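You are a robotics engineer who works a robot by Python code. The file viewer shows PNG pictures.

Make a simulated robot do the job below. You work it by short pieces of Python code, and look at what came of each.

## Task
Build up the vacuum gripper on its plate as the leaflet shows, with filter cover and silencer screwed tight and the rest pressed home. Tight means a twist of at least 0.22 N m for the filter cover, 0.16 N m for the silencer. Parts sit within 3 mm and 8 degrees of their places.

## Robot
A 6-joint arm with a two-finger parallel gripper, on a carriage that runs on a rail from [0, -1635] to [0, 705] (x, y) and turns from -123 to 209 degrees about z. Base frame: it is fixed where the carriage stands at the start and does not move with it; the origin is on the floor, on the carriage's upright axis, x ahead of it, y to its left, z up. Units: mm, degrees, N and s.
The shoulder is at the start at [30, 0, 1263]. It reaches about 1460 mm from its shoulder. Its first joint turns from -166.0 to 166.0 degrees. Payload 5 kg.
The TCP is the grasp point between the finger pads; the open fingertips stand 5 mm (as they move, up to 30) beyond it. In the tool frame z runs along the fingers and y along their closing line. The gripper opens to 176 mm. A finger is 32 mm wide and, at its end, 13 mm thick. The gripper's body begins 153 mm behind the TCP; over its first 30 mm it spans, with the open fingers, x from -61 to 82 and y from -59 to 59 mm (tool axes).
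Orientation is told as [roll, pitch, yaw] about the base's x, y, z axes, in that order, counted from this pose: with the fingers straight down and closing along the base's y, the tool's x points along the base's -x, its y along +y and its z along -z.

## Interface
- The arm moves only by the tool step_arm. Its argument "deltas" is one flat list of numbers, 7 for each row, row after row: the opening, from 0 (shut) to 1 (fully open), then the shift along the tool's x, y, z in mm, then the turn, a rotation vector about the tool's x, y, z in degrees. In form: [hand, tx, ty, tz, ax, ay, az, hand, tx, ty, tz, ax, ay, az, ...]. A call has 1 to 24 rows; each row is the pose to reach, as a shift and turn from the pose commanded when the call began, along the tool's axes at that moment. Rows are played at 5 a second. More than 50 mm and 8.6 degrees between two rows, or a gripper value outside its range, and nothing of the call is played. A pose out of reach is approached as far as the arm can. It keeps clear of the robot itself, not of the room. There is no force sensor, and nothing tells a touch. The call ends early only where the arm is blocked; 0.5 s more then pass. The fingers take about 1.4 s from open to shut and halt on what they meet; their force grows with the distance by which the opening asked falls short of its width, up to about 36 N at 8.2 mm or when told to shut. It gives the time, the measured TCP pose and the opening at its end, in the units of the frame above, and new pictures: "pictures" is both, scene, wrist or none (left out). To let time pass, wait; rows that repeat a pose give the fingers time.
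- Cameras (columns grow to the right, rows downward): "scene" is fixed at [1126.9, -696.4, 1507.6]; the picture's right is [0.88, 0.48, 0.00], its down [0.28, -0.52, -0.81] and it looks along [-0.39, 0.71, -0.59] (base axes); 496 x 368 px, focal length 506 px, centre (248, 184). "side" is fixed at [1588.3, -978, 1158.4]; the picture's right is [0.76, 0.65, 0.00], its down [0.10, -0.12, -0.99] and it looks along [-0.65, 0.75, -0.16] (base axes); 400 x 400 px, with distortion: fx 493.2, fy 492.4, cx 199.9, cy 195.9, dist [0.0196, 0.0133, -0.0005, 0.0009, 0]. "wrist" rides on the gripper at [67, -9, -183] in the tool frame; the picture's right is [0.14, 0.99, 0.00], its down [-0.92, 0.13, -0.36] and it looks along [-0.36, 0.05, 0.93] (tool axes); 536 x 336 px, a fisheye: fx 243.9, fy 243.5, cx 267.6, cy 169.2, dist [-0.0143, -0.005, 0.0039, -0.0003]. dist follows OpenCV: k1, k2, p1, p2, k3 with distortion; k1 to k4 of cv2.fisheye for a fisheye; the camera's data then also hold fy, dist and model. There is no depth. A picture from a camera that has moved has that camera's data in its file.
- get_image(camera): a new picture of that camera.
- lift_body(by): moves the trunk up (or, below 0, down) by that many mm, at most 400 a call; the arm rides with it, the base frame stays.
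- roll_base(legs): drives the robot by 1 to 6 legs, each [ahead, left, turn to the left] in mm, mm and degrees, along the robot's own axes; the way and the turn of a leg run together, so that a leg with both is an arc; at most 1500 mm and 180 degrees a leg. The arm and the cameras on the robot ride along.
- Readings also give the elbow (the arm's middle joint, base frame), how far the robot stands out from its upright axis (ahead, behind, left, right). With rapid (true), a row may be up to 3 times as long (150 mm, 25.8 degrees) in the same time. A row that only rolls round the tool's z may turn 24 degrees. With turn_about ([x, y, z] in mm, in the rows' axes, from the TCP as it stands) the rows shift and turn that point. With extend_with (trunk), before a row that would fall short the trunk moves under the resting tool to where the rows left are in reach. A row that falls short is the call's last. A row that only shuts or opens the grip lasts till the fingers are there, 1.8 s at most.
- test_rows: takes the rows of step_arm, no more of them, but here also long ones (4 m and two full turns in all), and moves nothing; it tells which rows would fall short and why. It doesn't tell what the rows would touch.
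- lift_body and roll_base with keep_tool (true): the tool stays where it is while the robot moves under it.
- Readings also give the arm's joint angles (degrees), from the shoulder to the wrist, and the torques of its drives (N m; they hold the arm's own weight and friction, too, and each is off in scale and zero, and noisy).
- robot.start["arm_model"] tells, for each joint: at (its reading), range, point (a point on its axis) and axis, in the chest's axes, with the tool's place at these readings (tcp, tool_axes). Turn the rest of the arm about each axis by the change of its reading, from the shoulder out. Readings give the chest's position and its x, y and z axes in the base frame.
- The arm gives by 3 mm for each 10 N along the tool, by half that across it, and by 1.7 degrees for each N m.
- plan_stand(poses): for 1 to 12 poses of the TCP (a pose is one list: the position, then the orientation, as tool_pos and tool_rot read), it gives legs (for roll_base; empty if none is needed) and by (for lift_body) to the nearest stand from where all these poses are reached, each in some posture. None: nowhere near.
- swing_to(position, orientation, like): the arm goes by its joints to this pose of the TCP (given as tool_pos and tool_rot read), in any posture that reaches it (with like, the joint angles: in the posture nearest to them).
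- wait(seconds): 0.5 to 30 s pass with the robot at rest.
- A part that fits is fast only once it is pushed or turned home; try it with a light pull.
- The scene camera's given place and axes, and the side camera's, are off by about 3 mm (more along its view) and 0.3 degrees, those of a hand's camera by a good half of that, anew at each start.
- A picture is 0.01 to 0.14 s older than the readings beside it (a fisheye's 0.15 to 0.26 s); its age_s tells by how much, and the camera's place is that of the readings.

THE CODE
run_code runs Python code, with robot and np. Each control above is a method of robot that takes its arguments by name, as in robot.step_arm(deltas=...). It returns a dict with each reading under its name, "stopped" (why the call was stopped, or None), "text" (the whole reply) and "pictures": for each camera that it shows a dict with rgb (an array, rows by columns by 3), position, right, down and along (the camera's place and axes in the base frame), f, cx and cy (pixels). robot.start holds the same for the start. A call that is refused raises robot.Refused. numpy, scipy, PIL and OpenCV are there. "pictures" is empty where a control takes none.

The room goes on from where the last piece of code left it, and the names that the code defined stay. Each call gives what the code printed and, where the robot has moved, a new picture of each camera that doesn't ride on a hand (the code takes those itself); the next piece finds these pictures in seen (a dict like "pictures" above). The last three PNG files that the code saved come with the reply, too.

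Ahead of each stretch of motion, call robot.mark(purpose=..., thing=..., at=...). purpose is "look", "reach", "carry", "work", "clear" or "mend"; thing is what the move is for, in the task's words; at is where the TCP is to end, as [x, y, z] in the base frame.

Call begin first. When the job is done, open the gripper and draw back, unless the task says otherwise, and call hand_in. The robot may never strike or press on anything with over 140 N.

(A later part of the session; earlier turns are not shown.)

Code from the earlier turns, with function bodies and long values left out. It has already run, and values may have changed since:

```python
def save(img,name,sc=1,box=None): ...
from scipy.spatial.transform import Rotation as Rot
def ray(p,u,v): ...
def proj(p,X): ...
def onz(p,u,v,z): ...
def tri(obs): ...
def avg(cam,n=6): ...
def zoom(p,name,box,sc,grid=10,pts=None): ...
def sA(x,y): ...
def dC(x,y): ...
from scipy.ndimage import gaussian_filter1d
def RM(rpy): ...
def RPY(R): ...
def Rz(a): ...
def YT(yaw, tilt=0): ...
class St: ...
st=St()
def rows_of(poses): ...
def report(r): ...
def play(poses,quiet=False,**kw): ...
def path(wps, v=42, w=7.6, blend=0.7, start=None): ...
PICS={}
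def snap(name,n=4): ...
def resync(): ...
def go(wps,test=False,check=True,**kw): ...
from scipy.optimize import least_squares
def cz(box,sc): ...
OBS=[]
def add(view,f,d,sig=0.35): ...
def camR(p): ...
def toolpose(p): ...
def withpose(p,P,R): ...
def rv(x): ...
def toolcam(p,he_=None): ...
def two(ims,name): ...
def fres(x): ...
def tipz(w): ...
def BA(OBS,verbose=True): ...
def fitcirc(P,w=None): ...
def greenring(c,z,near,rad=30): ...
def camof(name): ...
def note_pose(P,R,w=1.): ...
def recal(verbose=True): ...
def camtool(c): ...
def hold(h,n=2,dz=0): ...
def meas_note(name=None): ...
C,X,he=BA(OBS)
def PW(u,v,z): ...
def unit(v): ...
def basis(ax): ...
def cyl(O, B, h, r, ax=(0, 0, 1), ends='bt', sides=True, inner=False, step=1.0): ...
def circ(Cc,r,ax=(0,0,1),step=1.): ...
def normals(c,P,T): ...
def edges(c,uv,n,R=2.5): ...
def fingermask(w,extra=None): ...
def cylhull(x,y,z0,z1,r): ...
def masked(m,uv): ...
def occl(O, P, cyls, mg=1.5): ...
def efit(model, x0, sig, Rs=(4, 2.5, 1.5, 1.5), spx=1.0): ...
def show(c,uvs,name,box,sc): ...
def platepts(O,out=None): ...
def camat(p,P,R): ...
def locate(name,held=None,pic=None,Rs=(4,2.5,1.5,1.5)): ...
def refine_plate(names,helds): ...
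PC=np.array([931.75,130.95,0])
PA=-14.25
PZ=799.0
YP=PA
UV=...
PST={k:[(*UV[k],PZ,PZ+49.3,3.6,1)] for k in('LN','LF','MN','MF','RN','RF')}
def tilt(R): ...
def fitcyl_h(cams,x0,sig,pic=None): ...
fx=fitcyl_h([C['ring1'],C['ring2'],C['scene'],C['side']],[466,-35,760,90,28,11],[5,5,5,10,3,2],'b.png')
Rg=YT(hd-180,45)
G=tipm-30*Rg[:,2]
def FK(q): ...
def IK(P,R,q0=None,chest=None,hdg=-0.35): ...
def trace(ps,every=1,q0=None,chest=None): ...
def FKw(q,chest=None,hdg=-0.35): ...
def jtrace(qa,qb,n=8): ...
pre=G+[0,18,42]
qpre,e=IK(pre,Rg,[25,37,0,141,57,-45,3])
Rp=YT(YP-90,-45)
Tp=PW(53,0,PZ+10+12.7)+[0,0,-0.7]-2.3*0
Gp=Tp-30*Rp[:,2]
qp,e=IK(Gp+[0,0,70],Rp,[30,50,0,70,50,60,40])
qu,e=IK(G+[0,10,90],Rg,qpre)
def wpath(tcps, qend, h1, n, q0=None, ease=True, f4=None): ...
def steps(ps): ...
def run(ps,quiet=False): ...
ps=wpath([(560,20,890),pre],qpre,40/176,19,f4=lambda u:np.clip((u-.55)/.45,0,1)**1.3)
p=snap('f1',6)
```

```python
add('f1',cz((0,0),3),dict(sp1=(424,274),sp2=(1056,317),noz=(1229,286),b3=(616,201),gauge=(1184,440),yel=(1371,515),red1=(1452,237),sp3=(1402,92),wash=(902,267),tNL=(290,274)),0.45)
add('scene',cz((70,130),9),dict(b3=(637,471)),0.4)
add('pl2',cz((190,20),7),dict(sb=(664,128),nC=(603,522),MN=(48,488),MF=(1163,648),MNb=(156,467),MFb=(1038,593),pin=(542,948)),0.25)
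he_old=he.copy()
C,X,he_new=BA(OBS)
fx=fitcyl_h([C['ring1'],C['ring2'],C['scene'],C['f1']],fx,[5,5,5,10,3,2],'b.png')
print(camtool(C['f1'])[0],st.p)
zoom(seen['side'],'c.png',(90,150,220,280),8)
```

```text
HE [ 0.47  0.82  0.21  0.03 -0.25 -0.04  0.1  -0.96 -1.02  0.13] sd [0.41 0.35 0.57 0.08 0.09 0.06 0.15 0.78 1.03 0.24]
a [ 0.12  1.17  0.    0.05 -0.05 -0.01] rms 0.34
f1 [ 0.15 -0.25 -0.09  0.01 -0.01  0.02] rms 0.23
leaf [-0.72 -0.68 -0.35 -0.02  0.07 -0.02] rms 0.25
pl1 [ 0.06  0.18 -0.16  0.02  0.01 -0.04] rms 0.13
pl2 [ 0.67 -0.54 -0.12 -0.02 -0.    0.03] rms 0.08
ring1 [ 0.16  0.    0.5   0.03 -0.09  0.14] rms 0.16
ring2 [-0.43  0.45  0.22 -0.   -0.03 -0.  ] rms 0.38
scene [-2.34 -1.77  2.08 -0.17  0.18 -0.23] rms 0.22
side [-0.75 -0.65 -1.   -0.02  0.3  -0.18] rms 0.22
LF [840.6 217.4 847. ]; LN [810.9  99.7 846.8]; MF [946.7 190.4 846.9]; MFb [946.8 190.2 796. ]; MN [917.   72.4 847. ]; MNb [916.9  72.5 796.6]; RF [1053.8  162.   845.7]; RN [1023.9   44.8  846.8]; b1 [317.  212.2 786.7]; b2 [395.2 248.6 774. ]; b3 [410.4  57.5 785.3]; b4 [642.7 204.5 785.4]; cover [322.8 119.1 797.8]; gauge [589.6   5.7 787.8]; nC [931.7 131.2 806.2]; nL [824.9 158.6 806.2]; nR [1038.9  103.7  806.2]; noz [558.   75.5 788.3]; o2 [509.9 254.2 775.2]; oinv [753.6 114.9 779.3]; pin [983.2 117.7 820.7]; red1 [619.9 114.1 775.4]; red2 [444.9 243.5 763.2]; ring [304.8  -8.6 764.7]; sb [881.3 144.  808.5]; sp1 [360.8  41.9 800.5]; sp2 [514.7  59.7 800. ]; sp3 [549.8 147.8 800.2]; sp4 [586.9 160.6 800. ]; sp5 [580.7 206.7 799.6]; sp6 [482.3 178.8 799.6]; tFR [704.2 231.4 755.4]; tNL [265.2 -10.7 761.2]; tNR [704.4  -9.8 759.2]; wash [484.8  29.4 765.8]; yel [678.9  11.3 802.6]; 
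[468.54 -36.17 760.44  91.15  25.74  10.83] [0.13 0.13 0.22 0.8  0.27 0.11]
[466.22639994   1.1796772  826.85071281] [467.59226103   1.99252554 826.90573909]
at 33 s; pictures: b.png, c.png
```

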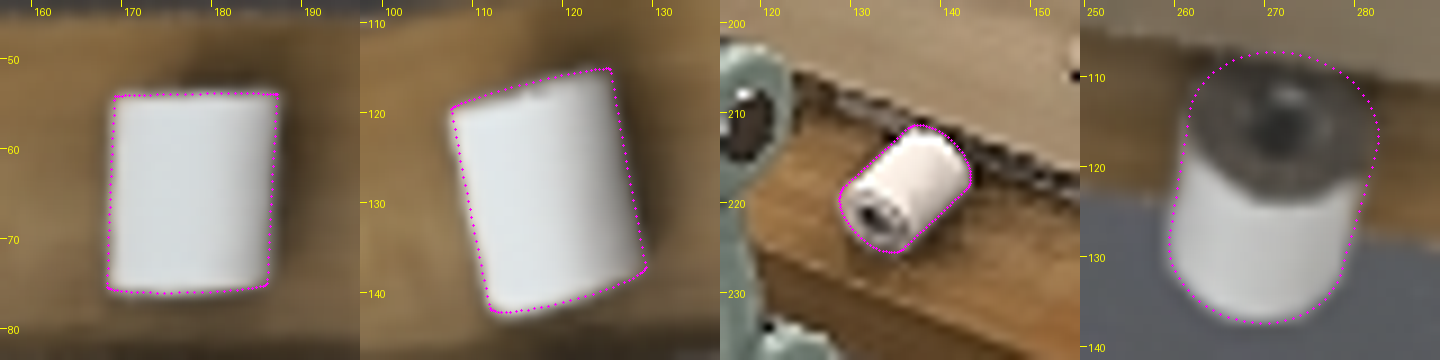

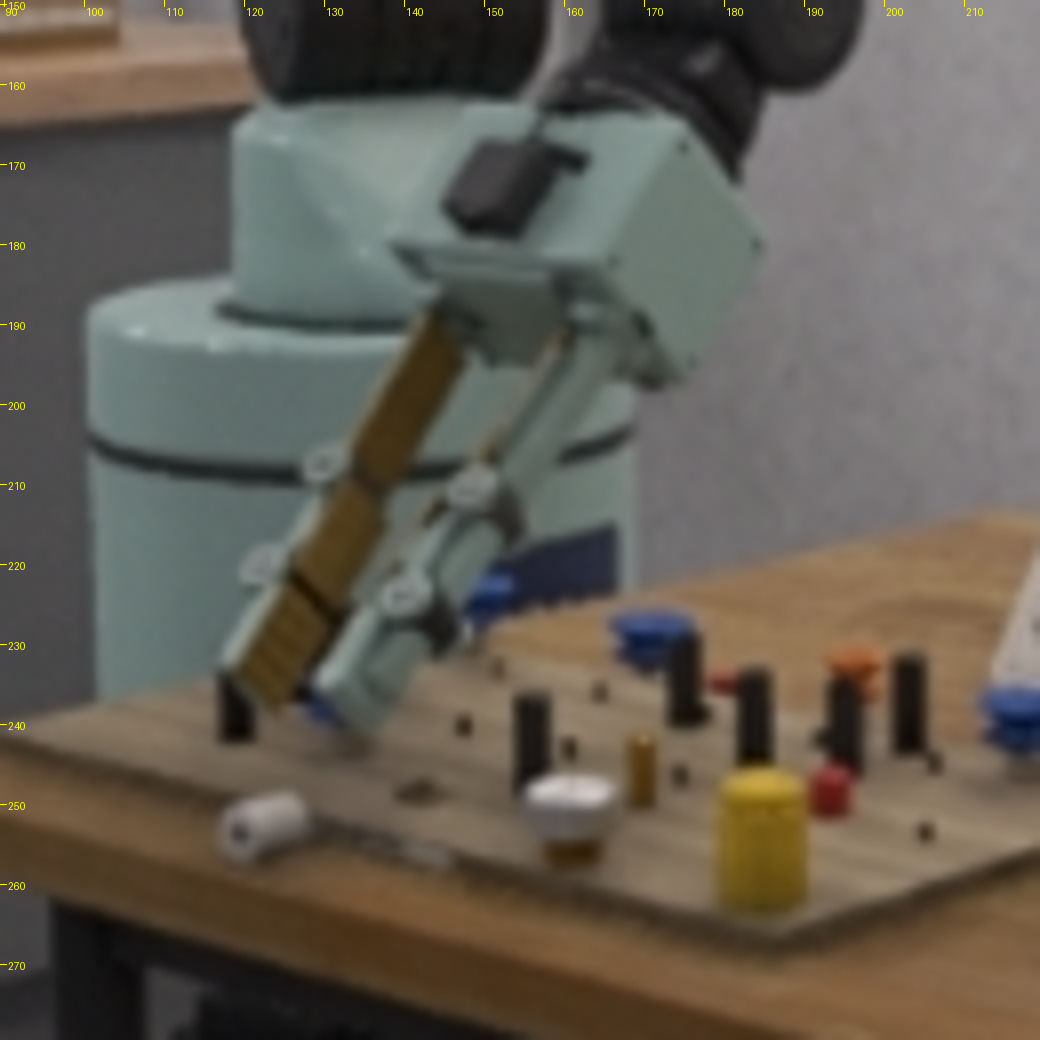

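```python
FC=np.array([468.5,-36.2,760.4]);hd=91.5
a_=-np.array([np.cos(np.radians(hd)),np.sin(np.radians(hd)),0]);Rg=YT(hd-180,45)
G=FC+1.0*a_+[0,0,2.8]-30.3*Rg[:,2]
off=st.p-camtool(C['f1'])[0];print(G,off)
Gc=G+off*np.array([.6,.6,.6])
go([(Gc+[0,3,10],Rg,32/176,18),(Gc,Rg,30/176,8)],blend=.5)
p=snap('f2',6);print(toolpose(p)[0])
c=camof('f2');ax=a_
P,T=cyl(c['position'],FC-12*ax,24,10,ax,inner=True)
show(c,proj(c,P),'a.png',(225,110,310,190),11);
```

```text
[467.96532705 -15.78166378 784.62533547] [1.36586109 0.81284834 0.05502628]
t 34.9 pos [469.6 -16.3 783.9] d [ 0.8 -1.  -0.8] drot [-0.19 -0.22 -0.09] w 30.5 stop None 
  q [26.0, 43.1, 0.0, 141.7, 58.0, -47.6, 6.1] tq [-1.31, -47.35, 1.26, -0.3, -0.33, -2.22, 0.49] chest 1049.0
[469.39734856 -15.1105092  784.1780538 ]
at 35 s; pictures: scene, side, a.png
```

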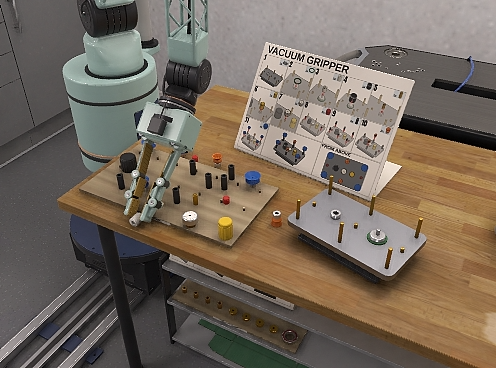

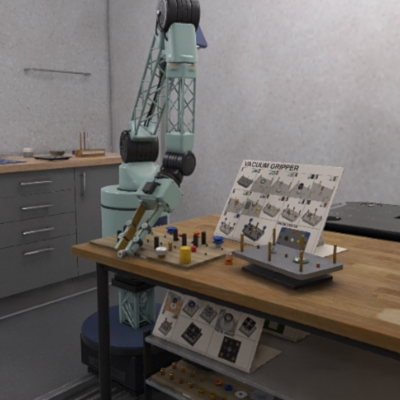

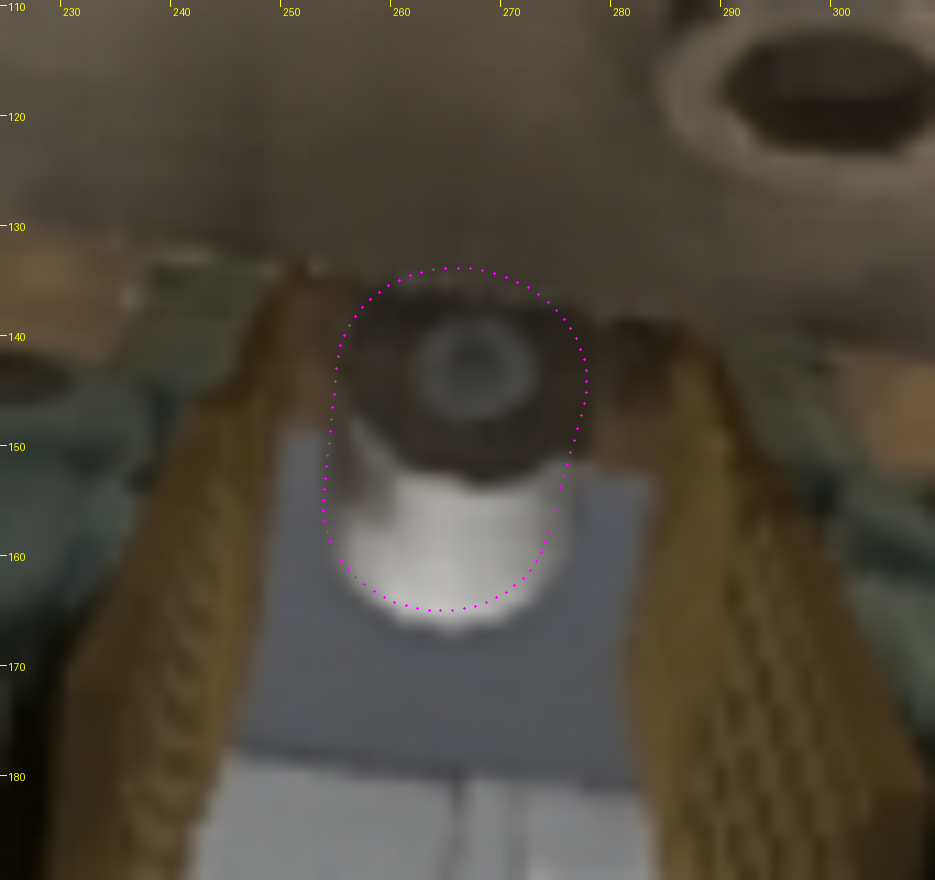

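```python
play([(st.p,st.R,10/176)]*2)
p=snap('f3',4)
robot.mark(purpose='carry',thing='filter',at=list(PW(53,-21,870)))
go([(st.p+[0,4,45],None,None)],v=25,blend=.5)
q=snap('f4',6);meas_note('f4');recal()
two([zoom(p,None,(235,115,300,185),11),zoom(q,None,(235,115,300,185),11)],'a.png')
```

```text
t 35.7 pos [469.7 -16.3 783.9] d [ 0.9 -1.  -0.8] drot [-0.19 -0.22 -0.09] w 21.6 stop None 
  q [26.0, 43.1, 0.0, 141.7, 58.0, -47.6, 6.1] tq [-1.24, -46.42, 1.08, -1.41, -0.3, -2.38, 0.42] chest 1049.0
t 36.9 pos [469.3 -11.4 829.5] d [ 0.5 -0.1 -0.2] drot [-0.09 -0.21 -0.09] w 21.6 stop None 
  q [25.6, 37.6, 0.0, 142.0, 62.7, -44.9, -0.2] tq [-1.67, -42.23, 2.16, -3.64, -0.46, -2.43, 0.33] chest 1049.0
recal [-0.05  0.1  -0.14 -0.01 -0.03 -0.02]
at 37 s; pictures: scene, side, a.png
```

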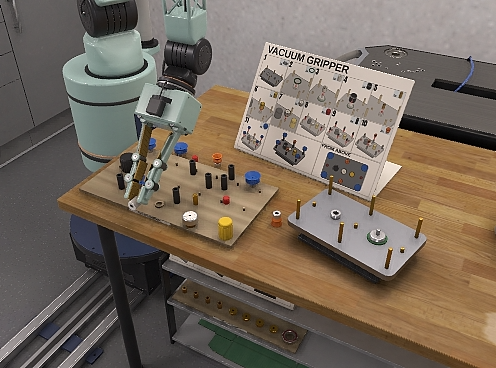

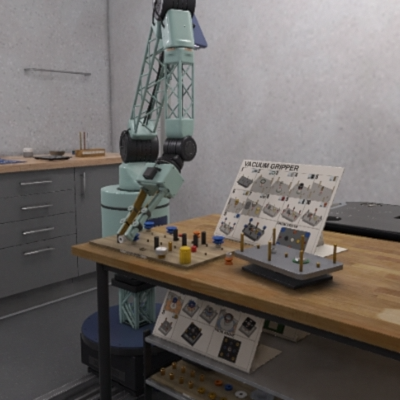

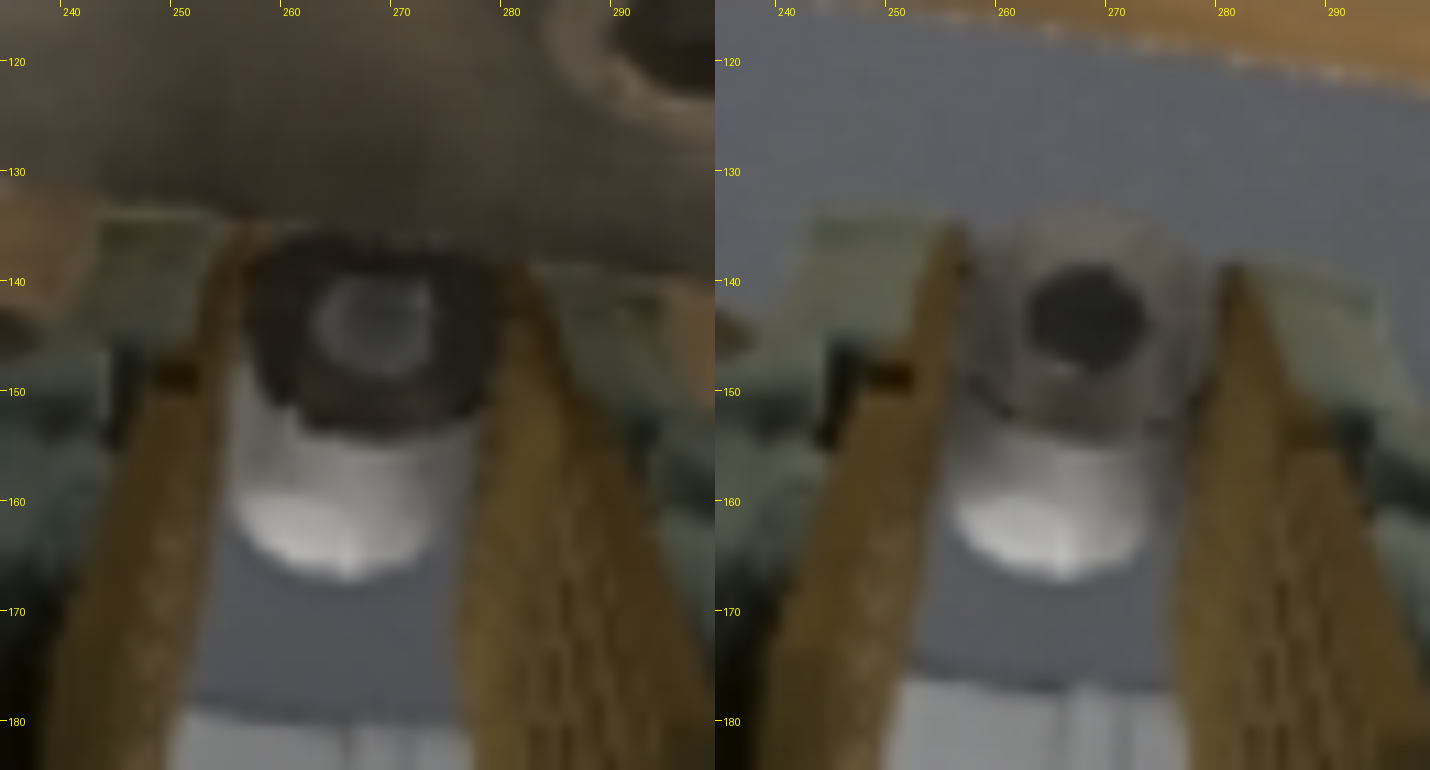

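```python
Ft=Rg.T@(np.array([468.5,-36.2,760.8])-[469.4,-15.5,784.0]);Ft[1]=0;print(Ft)
Rp=YT(YP-90,-45)
Gp=PW(53,0,838+13)-Rp@Ft;print(Gp)
qp,e=IK(Gp+[0,0,45],Rp,[30,50,0,70,50,60,40]);print(qp.round(1))
ps=wpath([(530,10,885),(900,80,925),Gp+[0,0,45]],qp,st.h,21,f4=lambda u:u)
ps[-1]=(Gp+[0,0,45],Rp,st.h)
print(steps(ps));trace(ps)
for P,R,h in ps[::2]: print((P+R@Ft).round(),end=' ')
print(robot.test_rows(deltas=rows_of(ps))['text'])
```

```text
[ 1.78944163  0.         31.02031301]
[977.40848182  95.41771836 871.66934737]
[32.3 64.   0.  48.9 42.3 86.  61.2]
(np.float64(28.598893034146307), np.float64(7.953661269560531))
0 [474.  -9. 834.] [ 26.  37. 142.  62. -43.   1.] 0.0
1 [489.  -4. 848.] [ 27.  34. 141.  62. -38.   3.] 0.0
2 [510.   3. 867.] [ 28.  30. 140.  60. -31.   6.] 0.0
3 [532.  10. 882.] [ 30.  28. 138.  59. -24.   9.] 0.0
4 [559.  15. 888.] [ 31.  27. 135.  58. -17.  13.] 0.0
5 [586.  21. 891.] [ 32.  27. 132.  57. -10.  16.] 0.0
6 [614.  26. 894.] [ 33.  27. 129.  56.  -4.  19.] 0.0
7 [642.  31. 897.] [ 34.  28. 126.  55.   3.  22.] 0.0
8 [670.  37. 900.] [ 35.  29. 122.  54.  10.  26.] 0.0
9 [698.  42. 903.] [ 36.  31. 118.  53.  17.  29.] 0.0
10 [726.  47. 906.] [ 37.  33. 113.  52.  24.  32.] 0.0
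11 [754.  52. 909.] [ 37.  35. 109.  51.  31.  35.] 0.0
12 [782.  58. 912.] [ 37.  38. 103.  50.  38.  39.] 0.0
13 [810.  63. 915.] [37. 40. 98. 49. 45. 42.] 0.0
14 [838.  68. 918.] [37. 43. 92. 48. 52. 45.] 0.0
15 [866.  74. 921.] [36. 47. 85. 47. 59. 48.] 0.0
16 [894.  79. 924.] [35. 50. 77. 45. 65. 52.] 0.0
17 [922.  84. 923.] [35. 54. 69. 44. 72. 55.] 0.0
18 [950.  90. 920.] [34. 59. 60. 43. 79. 58.] 0.0
19 [971.  94. 917.] [33. 63. 52. 43. 84. 60.] 0.0
20 [977.  95. 917.] [32. 64. 49. 42. 86. 61.] 0.0
[475. -30. 811.] [515. -14. 841.] [567.   3. 861.] [625.  19. 866.] [683.  35. 872.] [740.  51. 879.] [796.  67. 886.] [851.  83. 894.] [905.  98. 901.] [957. 112. 899.] [983. 118. 896.] every row is in reach
at 37 s; pictures: scene, side
```

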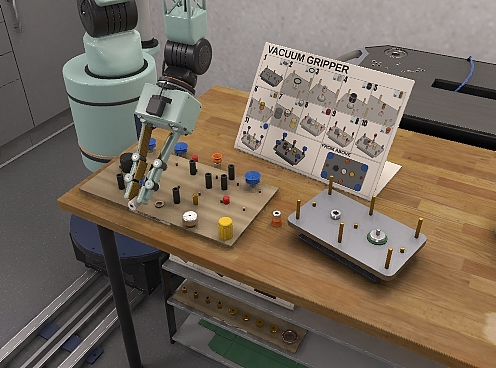

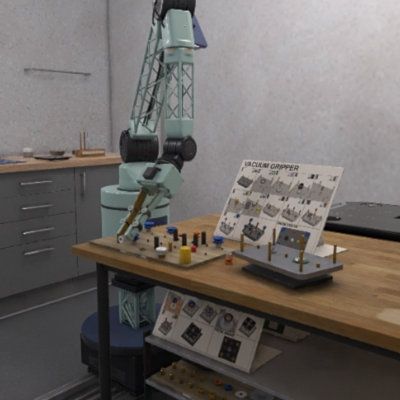

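```python
Gp=PW(53,0,832+13)-Rp@Ft
ps=wpath([(530,10,885),(900,80,925),Gp+[-3,-1,45]],qp,st.h,21,f4=lambda u:u)
ps=ps[:-1]+[(Gp+[-1,0,42],Rp,st.h),(Gp+[0,0,24],Rp,st.h),(Gp+[0,0,7],Rp,st.h),(Gp,Rp,st.h)]
run(ps)
p=snap('f5',8)
axT=Rp.T@np.array([0,0,-1.])
def hull_ax(Cc,ax,L,r):
    e1,e2=basis(ax);return [Cc+ax*z+r*(np.cos(t)*e1+np.sin(t)*e2) for t in np.arange(16)*np.pi/8 for z in(-L/2,L/2)]
PST['fb']=[(*UV['fb'],PZ,PZ+5,21,0),(*UV['fb'],PZ,822,16,0)]
locate('f5',hull_ax(Ft,axT,28,13),'a.png')
tc=toolcam(p);P,T=cyl(tc['position'],Ft+13*axT,26,11,-axT,inner=True)
show(tc,proj(tc,P),'b.png',(235,105,300,185),12)
zoom(avg('side',8),'c.png',(265,215,335,285),12);
```

```text
t 42.0 pos [978.1  96.7 864.9] d [ 0.7  1.3 -0.8] drot [ 0.05 -0.23 -0.06] w 21.1 stop None 
  q [32.2, 66.2, 0.0, 50.1, 42.6, 83.4, 58.8] tq [-1.25, -79.19, 1.11, -18.74, 1.49, 1.63, 0.38] chest 1049.0
f5 fix [-0.03 -0.3   0.48  0.06 -0.01  0.06] sd [0.23 0.19 0.31] tool in plate axes [ 52.8  -22.67 865.9 ] rms 0.38 n 485
at 42 s; pictures: scene, side, a.png, b.png, c.png
```

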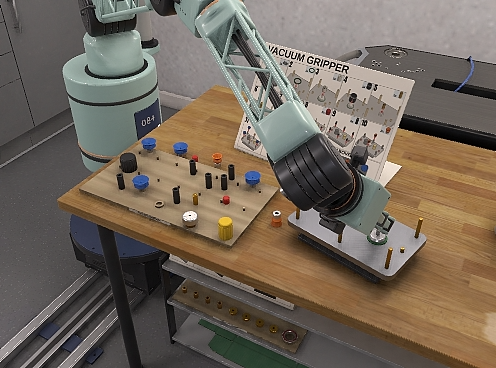

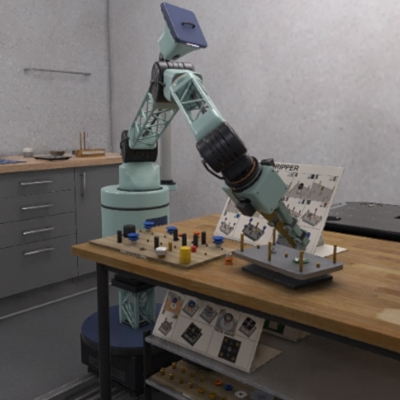

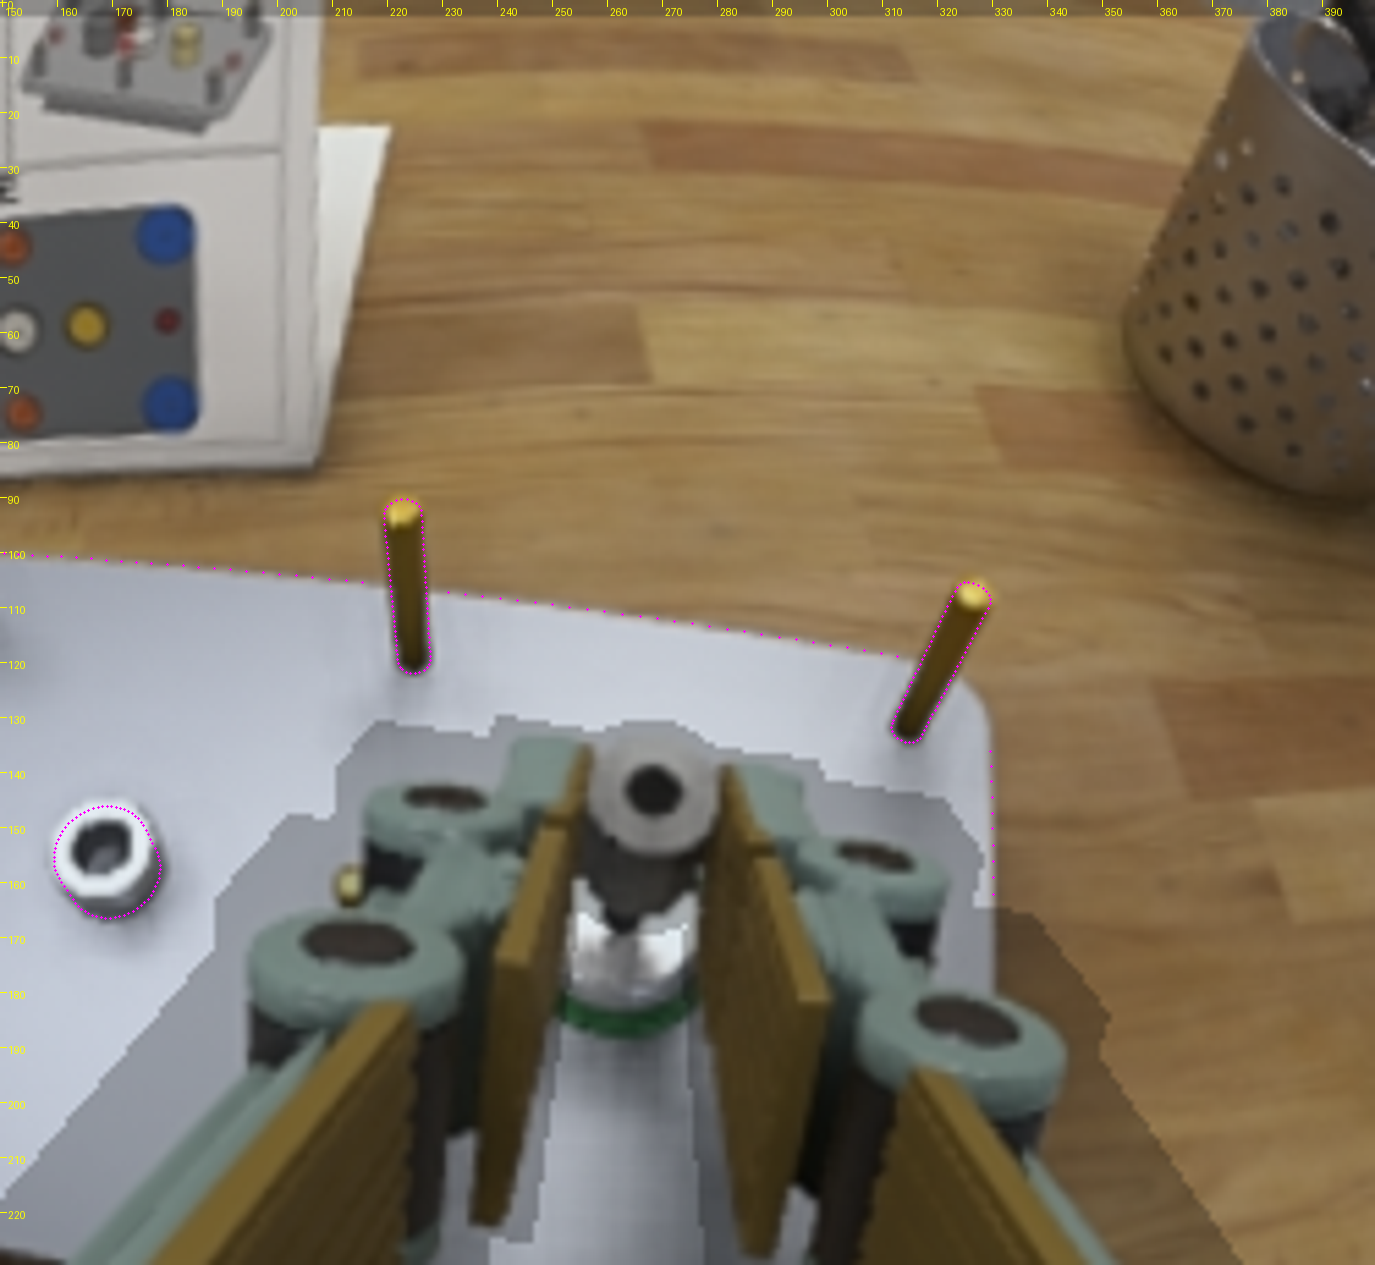

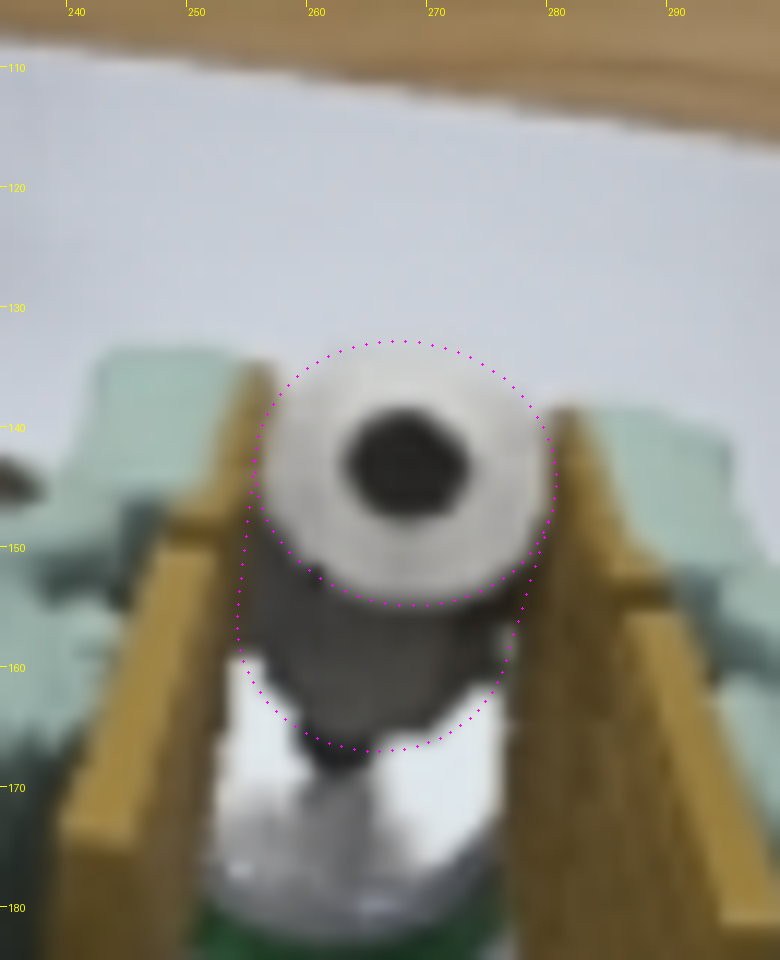

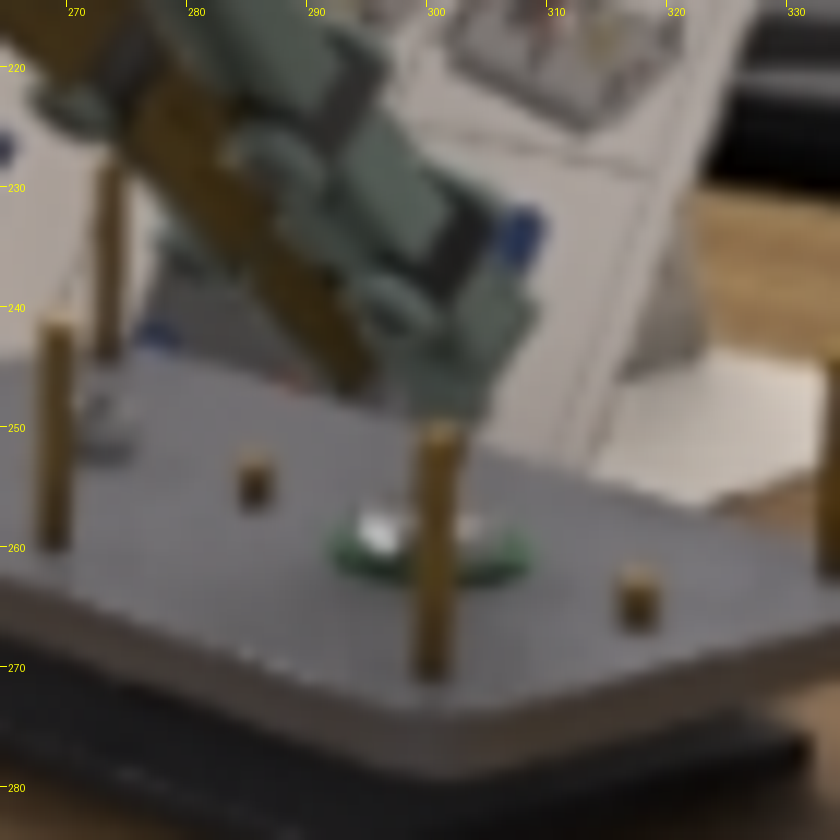

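```python
def fitpart(c,top,ax,shape,sig,mask=None,Rs=(3,2,1.5,1.2),pic=None,sc=12,half=35):
    # top: centre of the upper end; ax: unit vector from bottom to top; shape: ('cyl',z0,z1,r,ends,sides) / ('circ',z,r), z measured from the top
    top=np.array(top,float);ax=unit(ax);O=c['position'];Ps=[];Ts=[];edges(c,np.zeros((1,2)),np.ones((1,2)))
    for sh in shape:
        if sh[0]=='cyl': P,T=cyl(O,top+sh[1]*ax,sh[2]-sh[1],sh[3],ax,ends=sh[4],sides=sh[5],inner=len(sh)>6 and sh[6],step=.7)
        else: P,T=circ(top+sh[1]*ax,sh[2],ax,.7)
        Ps.append(P);Ts.append(T)
    P=np.concatenate(Ps);T=np.concatenate(Ts)
    if mask is not None: k=~masked(mask,proj(c,P));P,T=P[k],T[k]
    Q=P-top;a=Q@ax;rad=unit(Q-np.outer(a,ax))
    def model(x,ref): R=rv(x[3:6]);return [(c,top+x[:3]+(Q+rad*x[6])@R.T,T@R.T,1)]
    x,sd,D=efit(model,np.zeros(7),list(sig)+[.4],Rs,spx=.7)
    im=None
    if pic is not None:
        u,v=proj(c,top).astype(int);im=show(c,proj(c,model(x,x)[0][1]),pic or None,(u-half,v-half,u+half,v+half),sc)
    print('part shift',x.round(2),'sd',sd[:6].round(2))
    return top+x[:3],rv(x[3:6])@ax,im
tc=toolcam(PICS['f5'])
top,ax,_=fitpart(tc,Ft-13*axT,-axT,[('cyl',-26,0,10.8,'bt',False,True),('circ',0,4.3)],[1,.5,.7,.3,1,.3],pic='b.png')
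P,R=PICS['f5']['loc']
def inpl(X): return (Rz(-PA)@(X-PC)).round(2)
print('top',inpl(P+R@top),'bottom',inpl(P+R@(top-26*ax)))
```

```text
part shift [ 0.15  0.06  0.14  0.04  1.41  0.04 -0.1 ] sd [0.23 0.1  0.68 0.29 0.51 0.29]
top [ 52.85   0.76 858.32] bottom [ 52.88   1.49 832.33]
at 42 s; pictures: b.png
```

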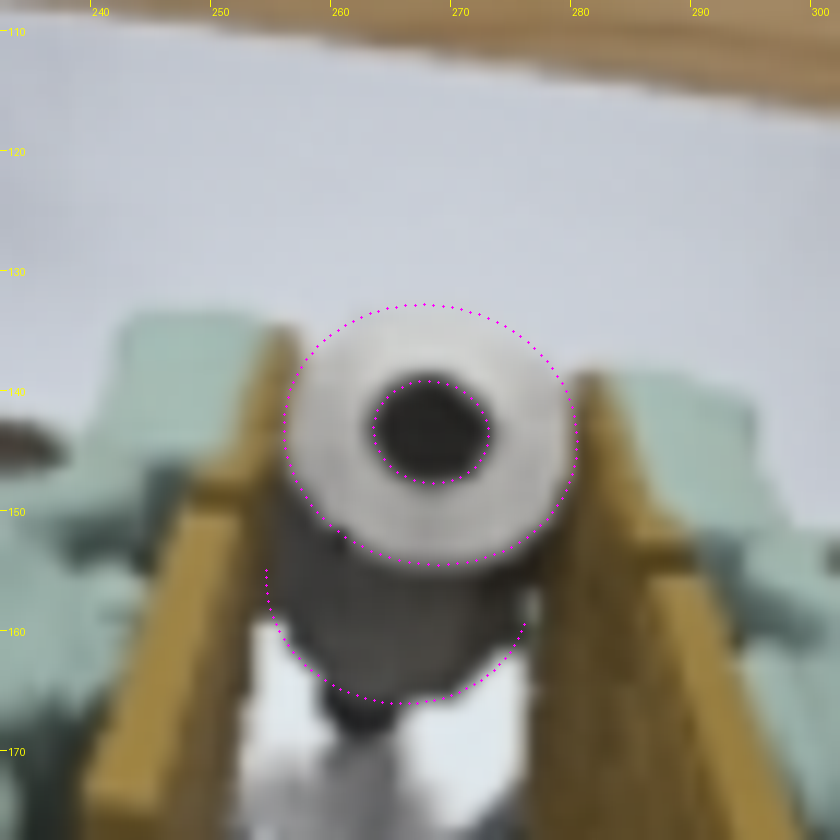

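```python
fbot=Ft+[0.3,0,0.1]+12.7*axT
def shift(duv,dz): return st.p+Rz(PA)@np.array([duv[0],duv[1],dz])
b=inpl(P+R@fbot);print(b)
go([(shift(np.array([53,0])-b[:2],823.5-b[2]),None,None)],v=6,blend=.4)
p=snap('f6',6);P,R=locate('f6',hull_ax(Ft,axT,28,13));print(inpl(P+R@fbot))
```

```text
[ 52.85   0.93 832.75]
t 43.0 pos [976.7  93.8 856.3] d [-0.6 -0.7 -0.1] drot [0.21 0.02 0.02] w 21.1 stop None 
  q [32.3, 66.9, 0.0, 49.6, 42.5, 83.5, 58.6] tq [-0.45, -79.84, 1.13, -19.62, 1.57, 0.24, 0.33] chest 1049.0
f6 fix [ 0.02  0.3   0.79  0.04 -0.01  0.05] sd [0.23 0.18 0.3 ] tool in plate axes [ 52.7  -24.29 857.28] rms 0.4 n 502
[ 52.59  -0.64 824.16]
at 43 s; pictures: scene, side
```

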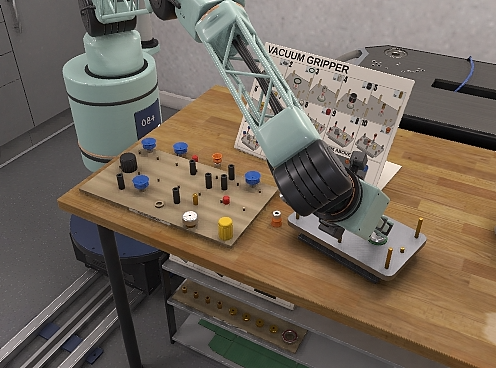

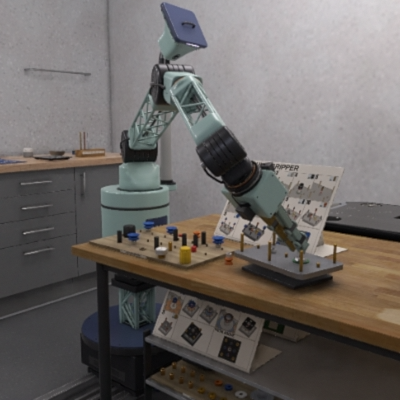

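```python
robot.mark(purpose='work',thing='filter',at=list(shift((0,0),-16)))
go([(shift((.3,.45),-2),None,None),(shift((.3,.45),-13),None,None)],v=3.5,blend=.4)
p=snap('f7',6);P,R=locate('f7',hull_ax(Ft,axT,28,13));print(inpl(P+R@fbot))
top,ax,_=fitpart(toolcam(p),Ft-13*axT,-axT,[('cyl',-26,0,10.8,'t',False,True),('circ',0,4.3)],[1,.5,.7,.3,1,.3],pic='b.png')
```

```text
t 44.2 pos [976.6  95.5 846. ] d [-1.1  0.7  2.6] drot [ 0.16 -0.19  0.01] w 21.1 stop None 
  q [32.3, 67.4, 0.0, 49.9, 42.7, 83.0, 58.1] tq [2.44, -75.8, 1.85, -18.52, 0.45, -0.39, 0.45] chest 1049.1
f7 fix [ 0.39  0.03 -0.52 -0.02 -0.01  0.02] sd [0.21 0.17 0.29] tool in plate axes [ 52.59 -24.11 845.4 ] rms 0.39 n 497
[ 52.56  -0.5  812.26]
part shift [ 0.07  0.09  0.06  0.    0.34  0.   -0.08] sd [0.23 0.11 0.68 0.3  0.96 0.3 ]
at 44 s; pictures: scene, side, b.png
```

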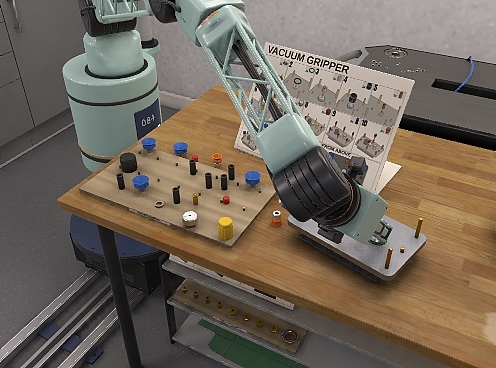

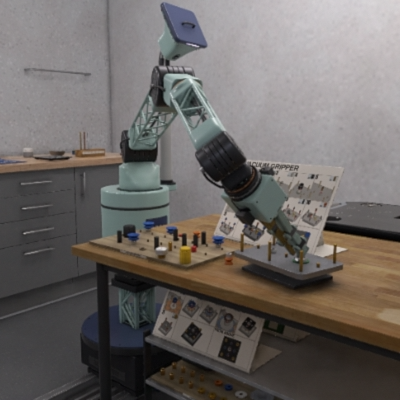

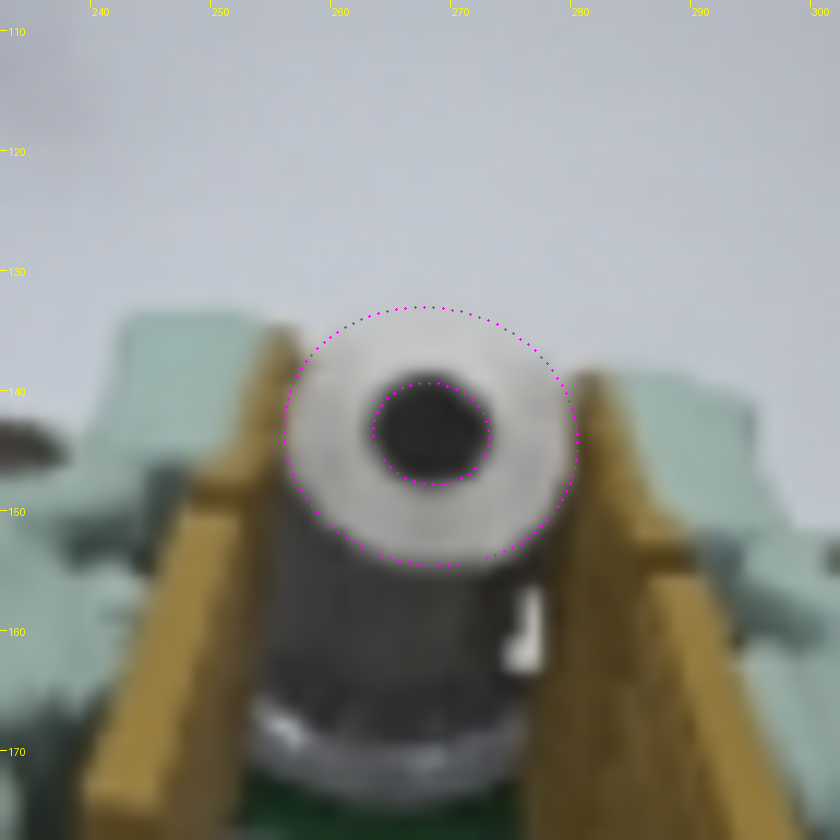

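```python
print('low corner',inpl(P+R@[-16,11,30.3]))
go([(shift((0,0),-5),None,None)],v=2.5,blend=.4)
p=snap('f8',6);P,R=locate('f8',hull_ax(Ft,axT,28,13));print(inpl(P+R@fbot),'low corner',inpl(P+R@[-16,11,30.3]))
top,ax,_=fitpart(toolcam(p),Ft-13*axT,-axT,[('cyl',-26,0,10.8,'t',False,True),('circ',0,4.3)],[1,.5,.7,.3,1,.3],pic='b.png')
```

```text
low corner [ 63.59 -13.85 812.71]
t 45.1 pos [976.6  95.6 845.7] d [-1.1  0.8  7.3] drot [ 0.55 -0.28  0.21] w 21.1 stop None 
  q [32.3, 67.5, 0.0, 49.8, 42.9, 83.0, 57.9] tq [0.67, -63.71, 1.3, -13.57, -1.11, -2.01, 0.56] chest 1047.8
f8 fix [ 0.35 -0.3  -0.73 -0.04 -0.01 -0.01] sd [0.21 0.16 0.28] tool in plate axes [ 52.63 -24.04 845.01] rms 0.38 n 503
[ 52.64  -0.27 811.99] low corner [ 63.68 -13.62 812.39]
part shift [ 0.16  0.06  0.06  0.01  0.3   0.01 -0.04] sd [0.23 0.11 0.68 0.3  0.95 0.3 ]
at 45 s; pictures: scene, side, b.png
```

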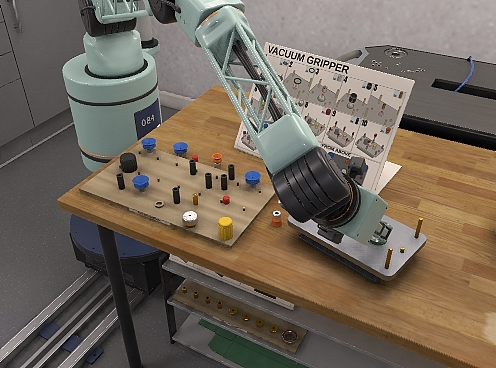

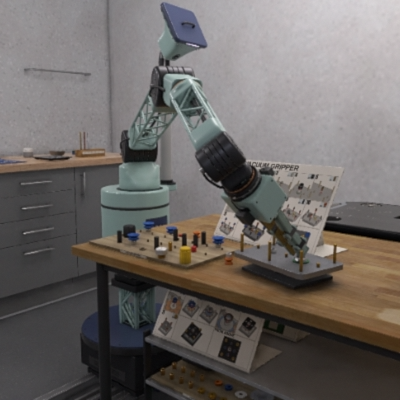

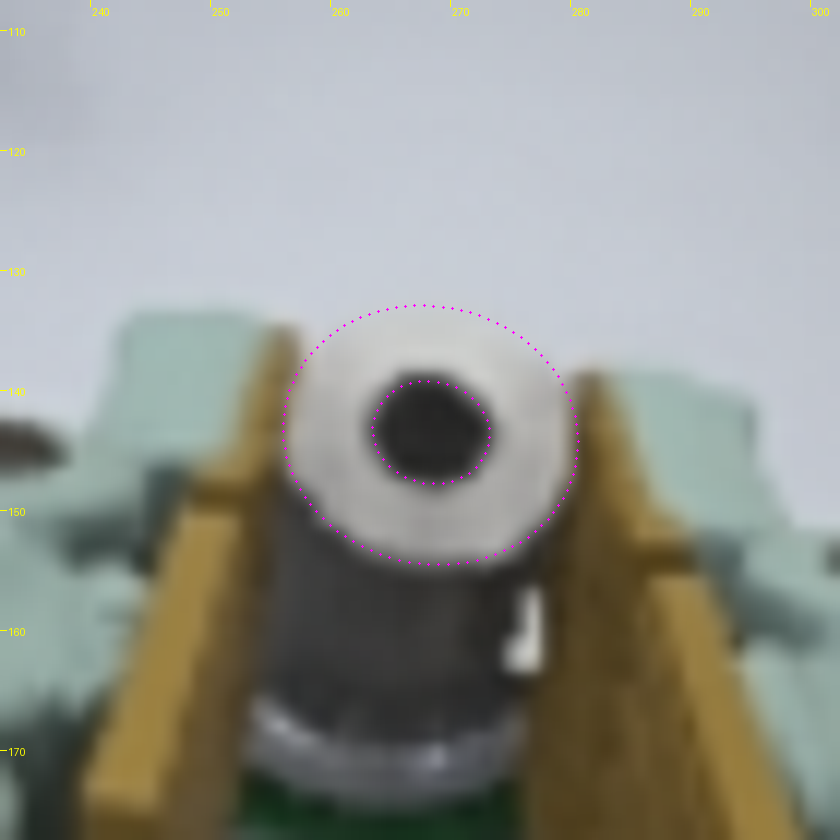

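```python
robot.mark(purpose='clear',thing='filter',at=list(shift((0,-8),70)))
R=st.R.copy();p1=shift((0,0),6)
ps=[(p1-[0,0,2],R,st.h),(p1,R,26/176),(p1+[0,0,.5],R,33/176),(p1+[0,0,1],R,34/176)]
ps+=path([(p1+[0,0,25],R,36/176),(p1+Rz(PA)@[0,-6,62],R,48/176)],v=28,start=ps[-1],blend=.5)
run(ps)
p=snap('f9',8)
PST['fb']=[(*UV['fb'],PZ,PZ+5,21,0),(*UV['fb'],PZ,811,16,0),(*UV['fb'],811,837,11,0)]
locate('f9');note_pose(*p['loc'],3);recal()
c=p['cam'];pts=[]
for z0,z1,r in((PZ,811,15.8),(811,836.5,10.8)):
    pts+=list(proj(c,cyl(c['position'],PW(53,0,z0),z1-z0,r,inner=True)[0]))
u,v=proj(c,PW(53,0,818)).astype(int)
two([show(c,pts,None,(u-28,v-35,u+28,v+35),12),zoom(c,None,(u-28,v-35,u+28,v+35),12)],'a.png')
```

```text
t 47.9 pos [975.7  89.1 906. ] d [-0.5  0.1 -0.4] drot [ 0.   -0.   -0.15] w 47.7 stop None 
  q [32.6, 64.6, 0.0, 48.7, 42.4, 85.9, 60.8] tq [-0.69, -78.14, 1.04, -18.94, 1.48, 1.2, 0.32] chest 1048.0
f9 fix [ 0.97 -0.58 -0.22  0.01 -0.03  0.01] sd [0.3  0.26 0.38] tool in plate axes [ 53.07 -30.59 906.6 ] rms 0.32 n 368
recal [-0.15 -0.34  0.1   0.04 -0.01 -0.03]
at 48 s; pictures: scene, side, a.png
```

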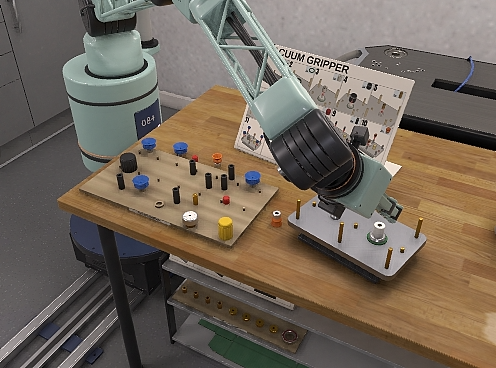

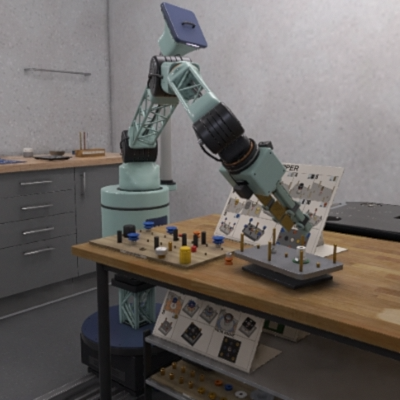

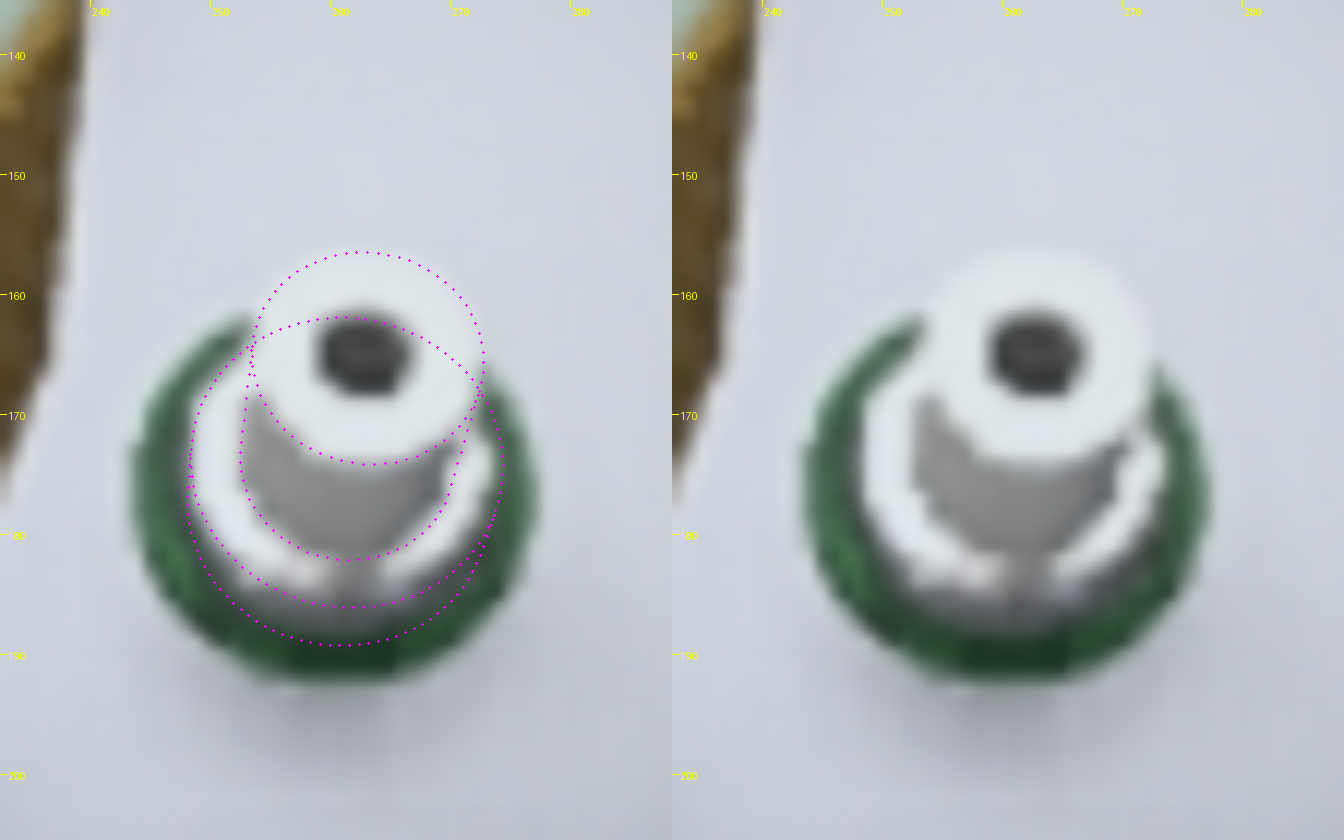

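```python
SC=lambda n=8:withpose(avg('scene',n),C['scene']['position'],camR(C['scene']))
SD=lambda n=8:withpose(avg('side',n),C['side']['position'],camR(C['side']))
sc=SC();zoom(sc,'a.png',(355,210,400,252),20,5)
def fitup(cams,xy,z0,z1,r,pic=None,ends='bt',half=28,sig=(4,4,1.,4,1.5)):
    items=[]
    for c in cams:
        edges(c,np.zeros((1,2)),np.ones((1,2)));P,T=cyl(c['position'],[*xy[:2],z0],z1-z0,r,ends=ends,step=.8);Q=P-[*xy[:2],z0];items.append((c,Q[:,:2]/r,Q[:,2]/(z1-z0),T))
    def model(x,ref): return [(c,np.c_[x[:2]+A*x[4],x[2]+H*(x[3]-x[2])],T,1) for c,A,H,T in items]
    x,sd,D=efit(model,[*xy[:2],z0,z1,r],sig);print(x.round(2),sd.round(2))
    if pic is not None:
        ims=[]
        for c,P,T,_ in model(x,x):
            u,v=proj(c,[*x[:2],(x[2]+x[3])/2]).astype(int);ims.append(show(c,proj(c,P),None,(u-half,v-half,u+half,v+half),7))
        two(ims,pic)
    return x
cov=fitup([C['ring1'],C['ring2'],C['scene'],C['side']],X['cover'],760,798,19.5,'b.png')
```

```text
[322.75 117.9  761.89 798.02  20.32] [0.1  0.23 0.35 0.36 0.11]
at 48 s; pictures: a.png, b.png
```

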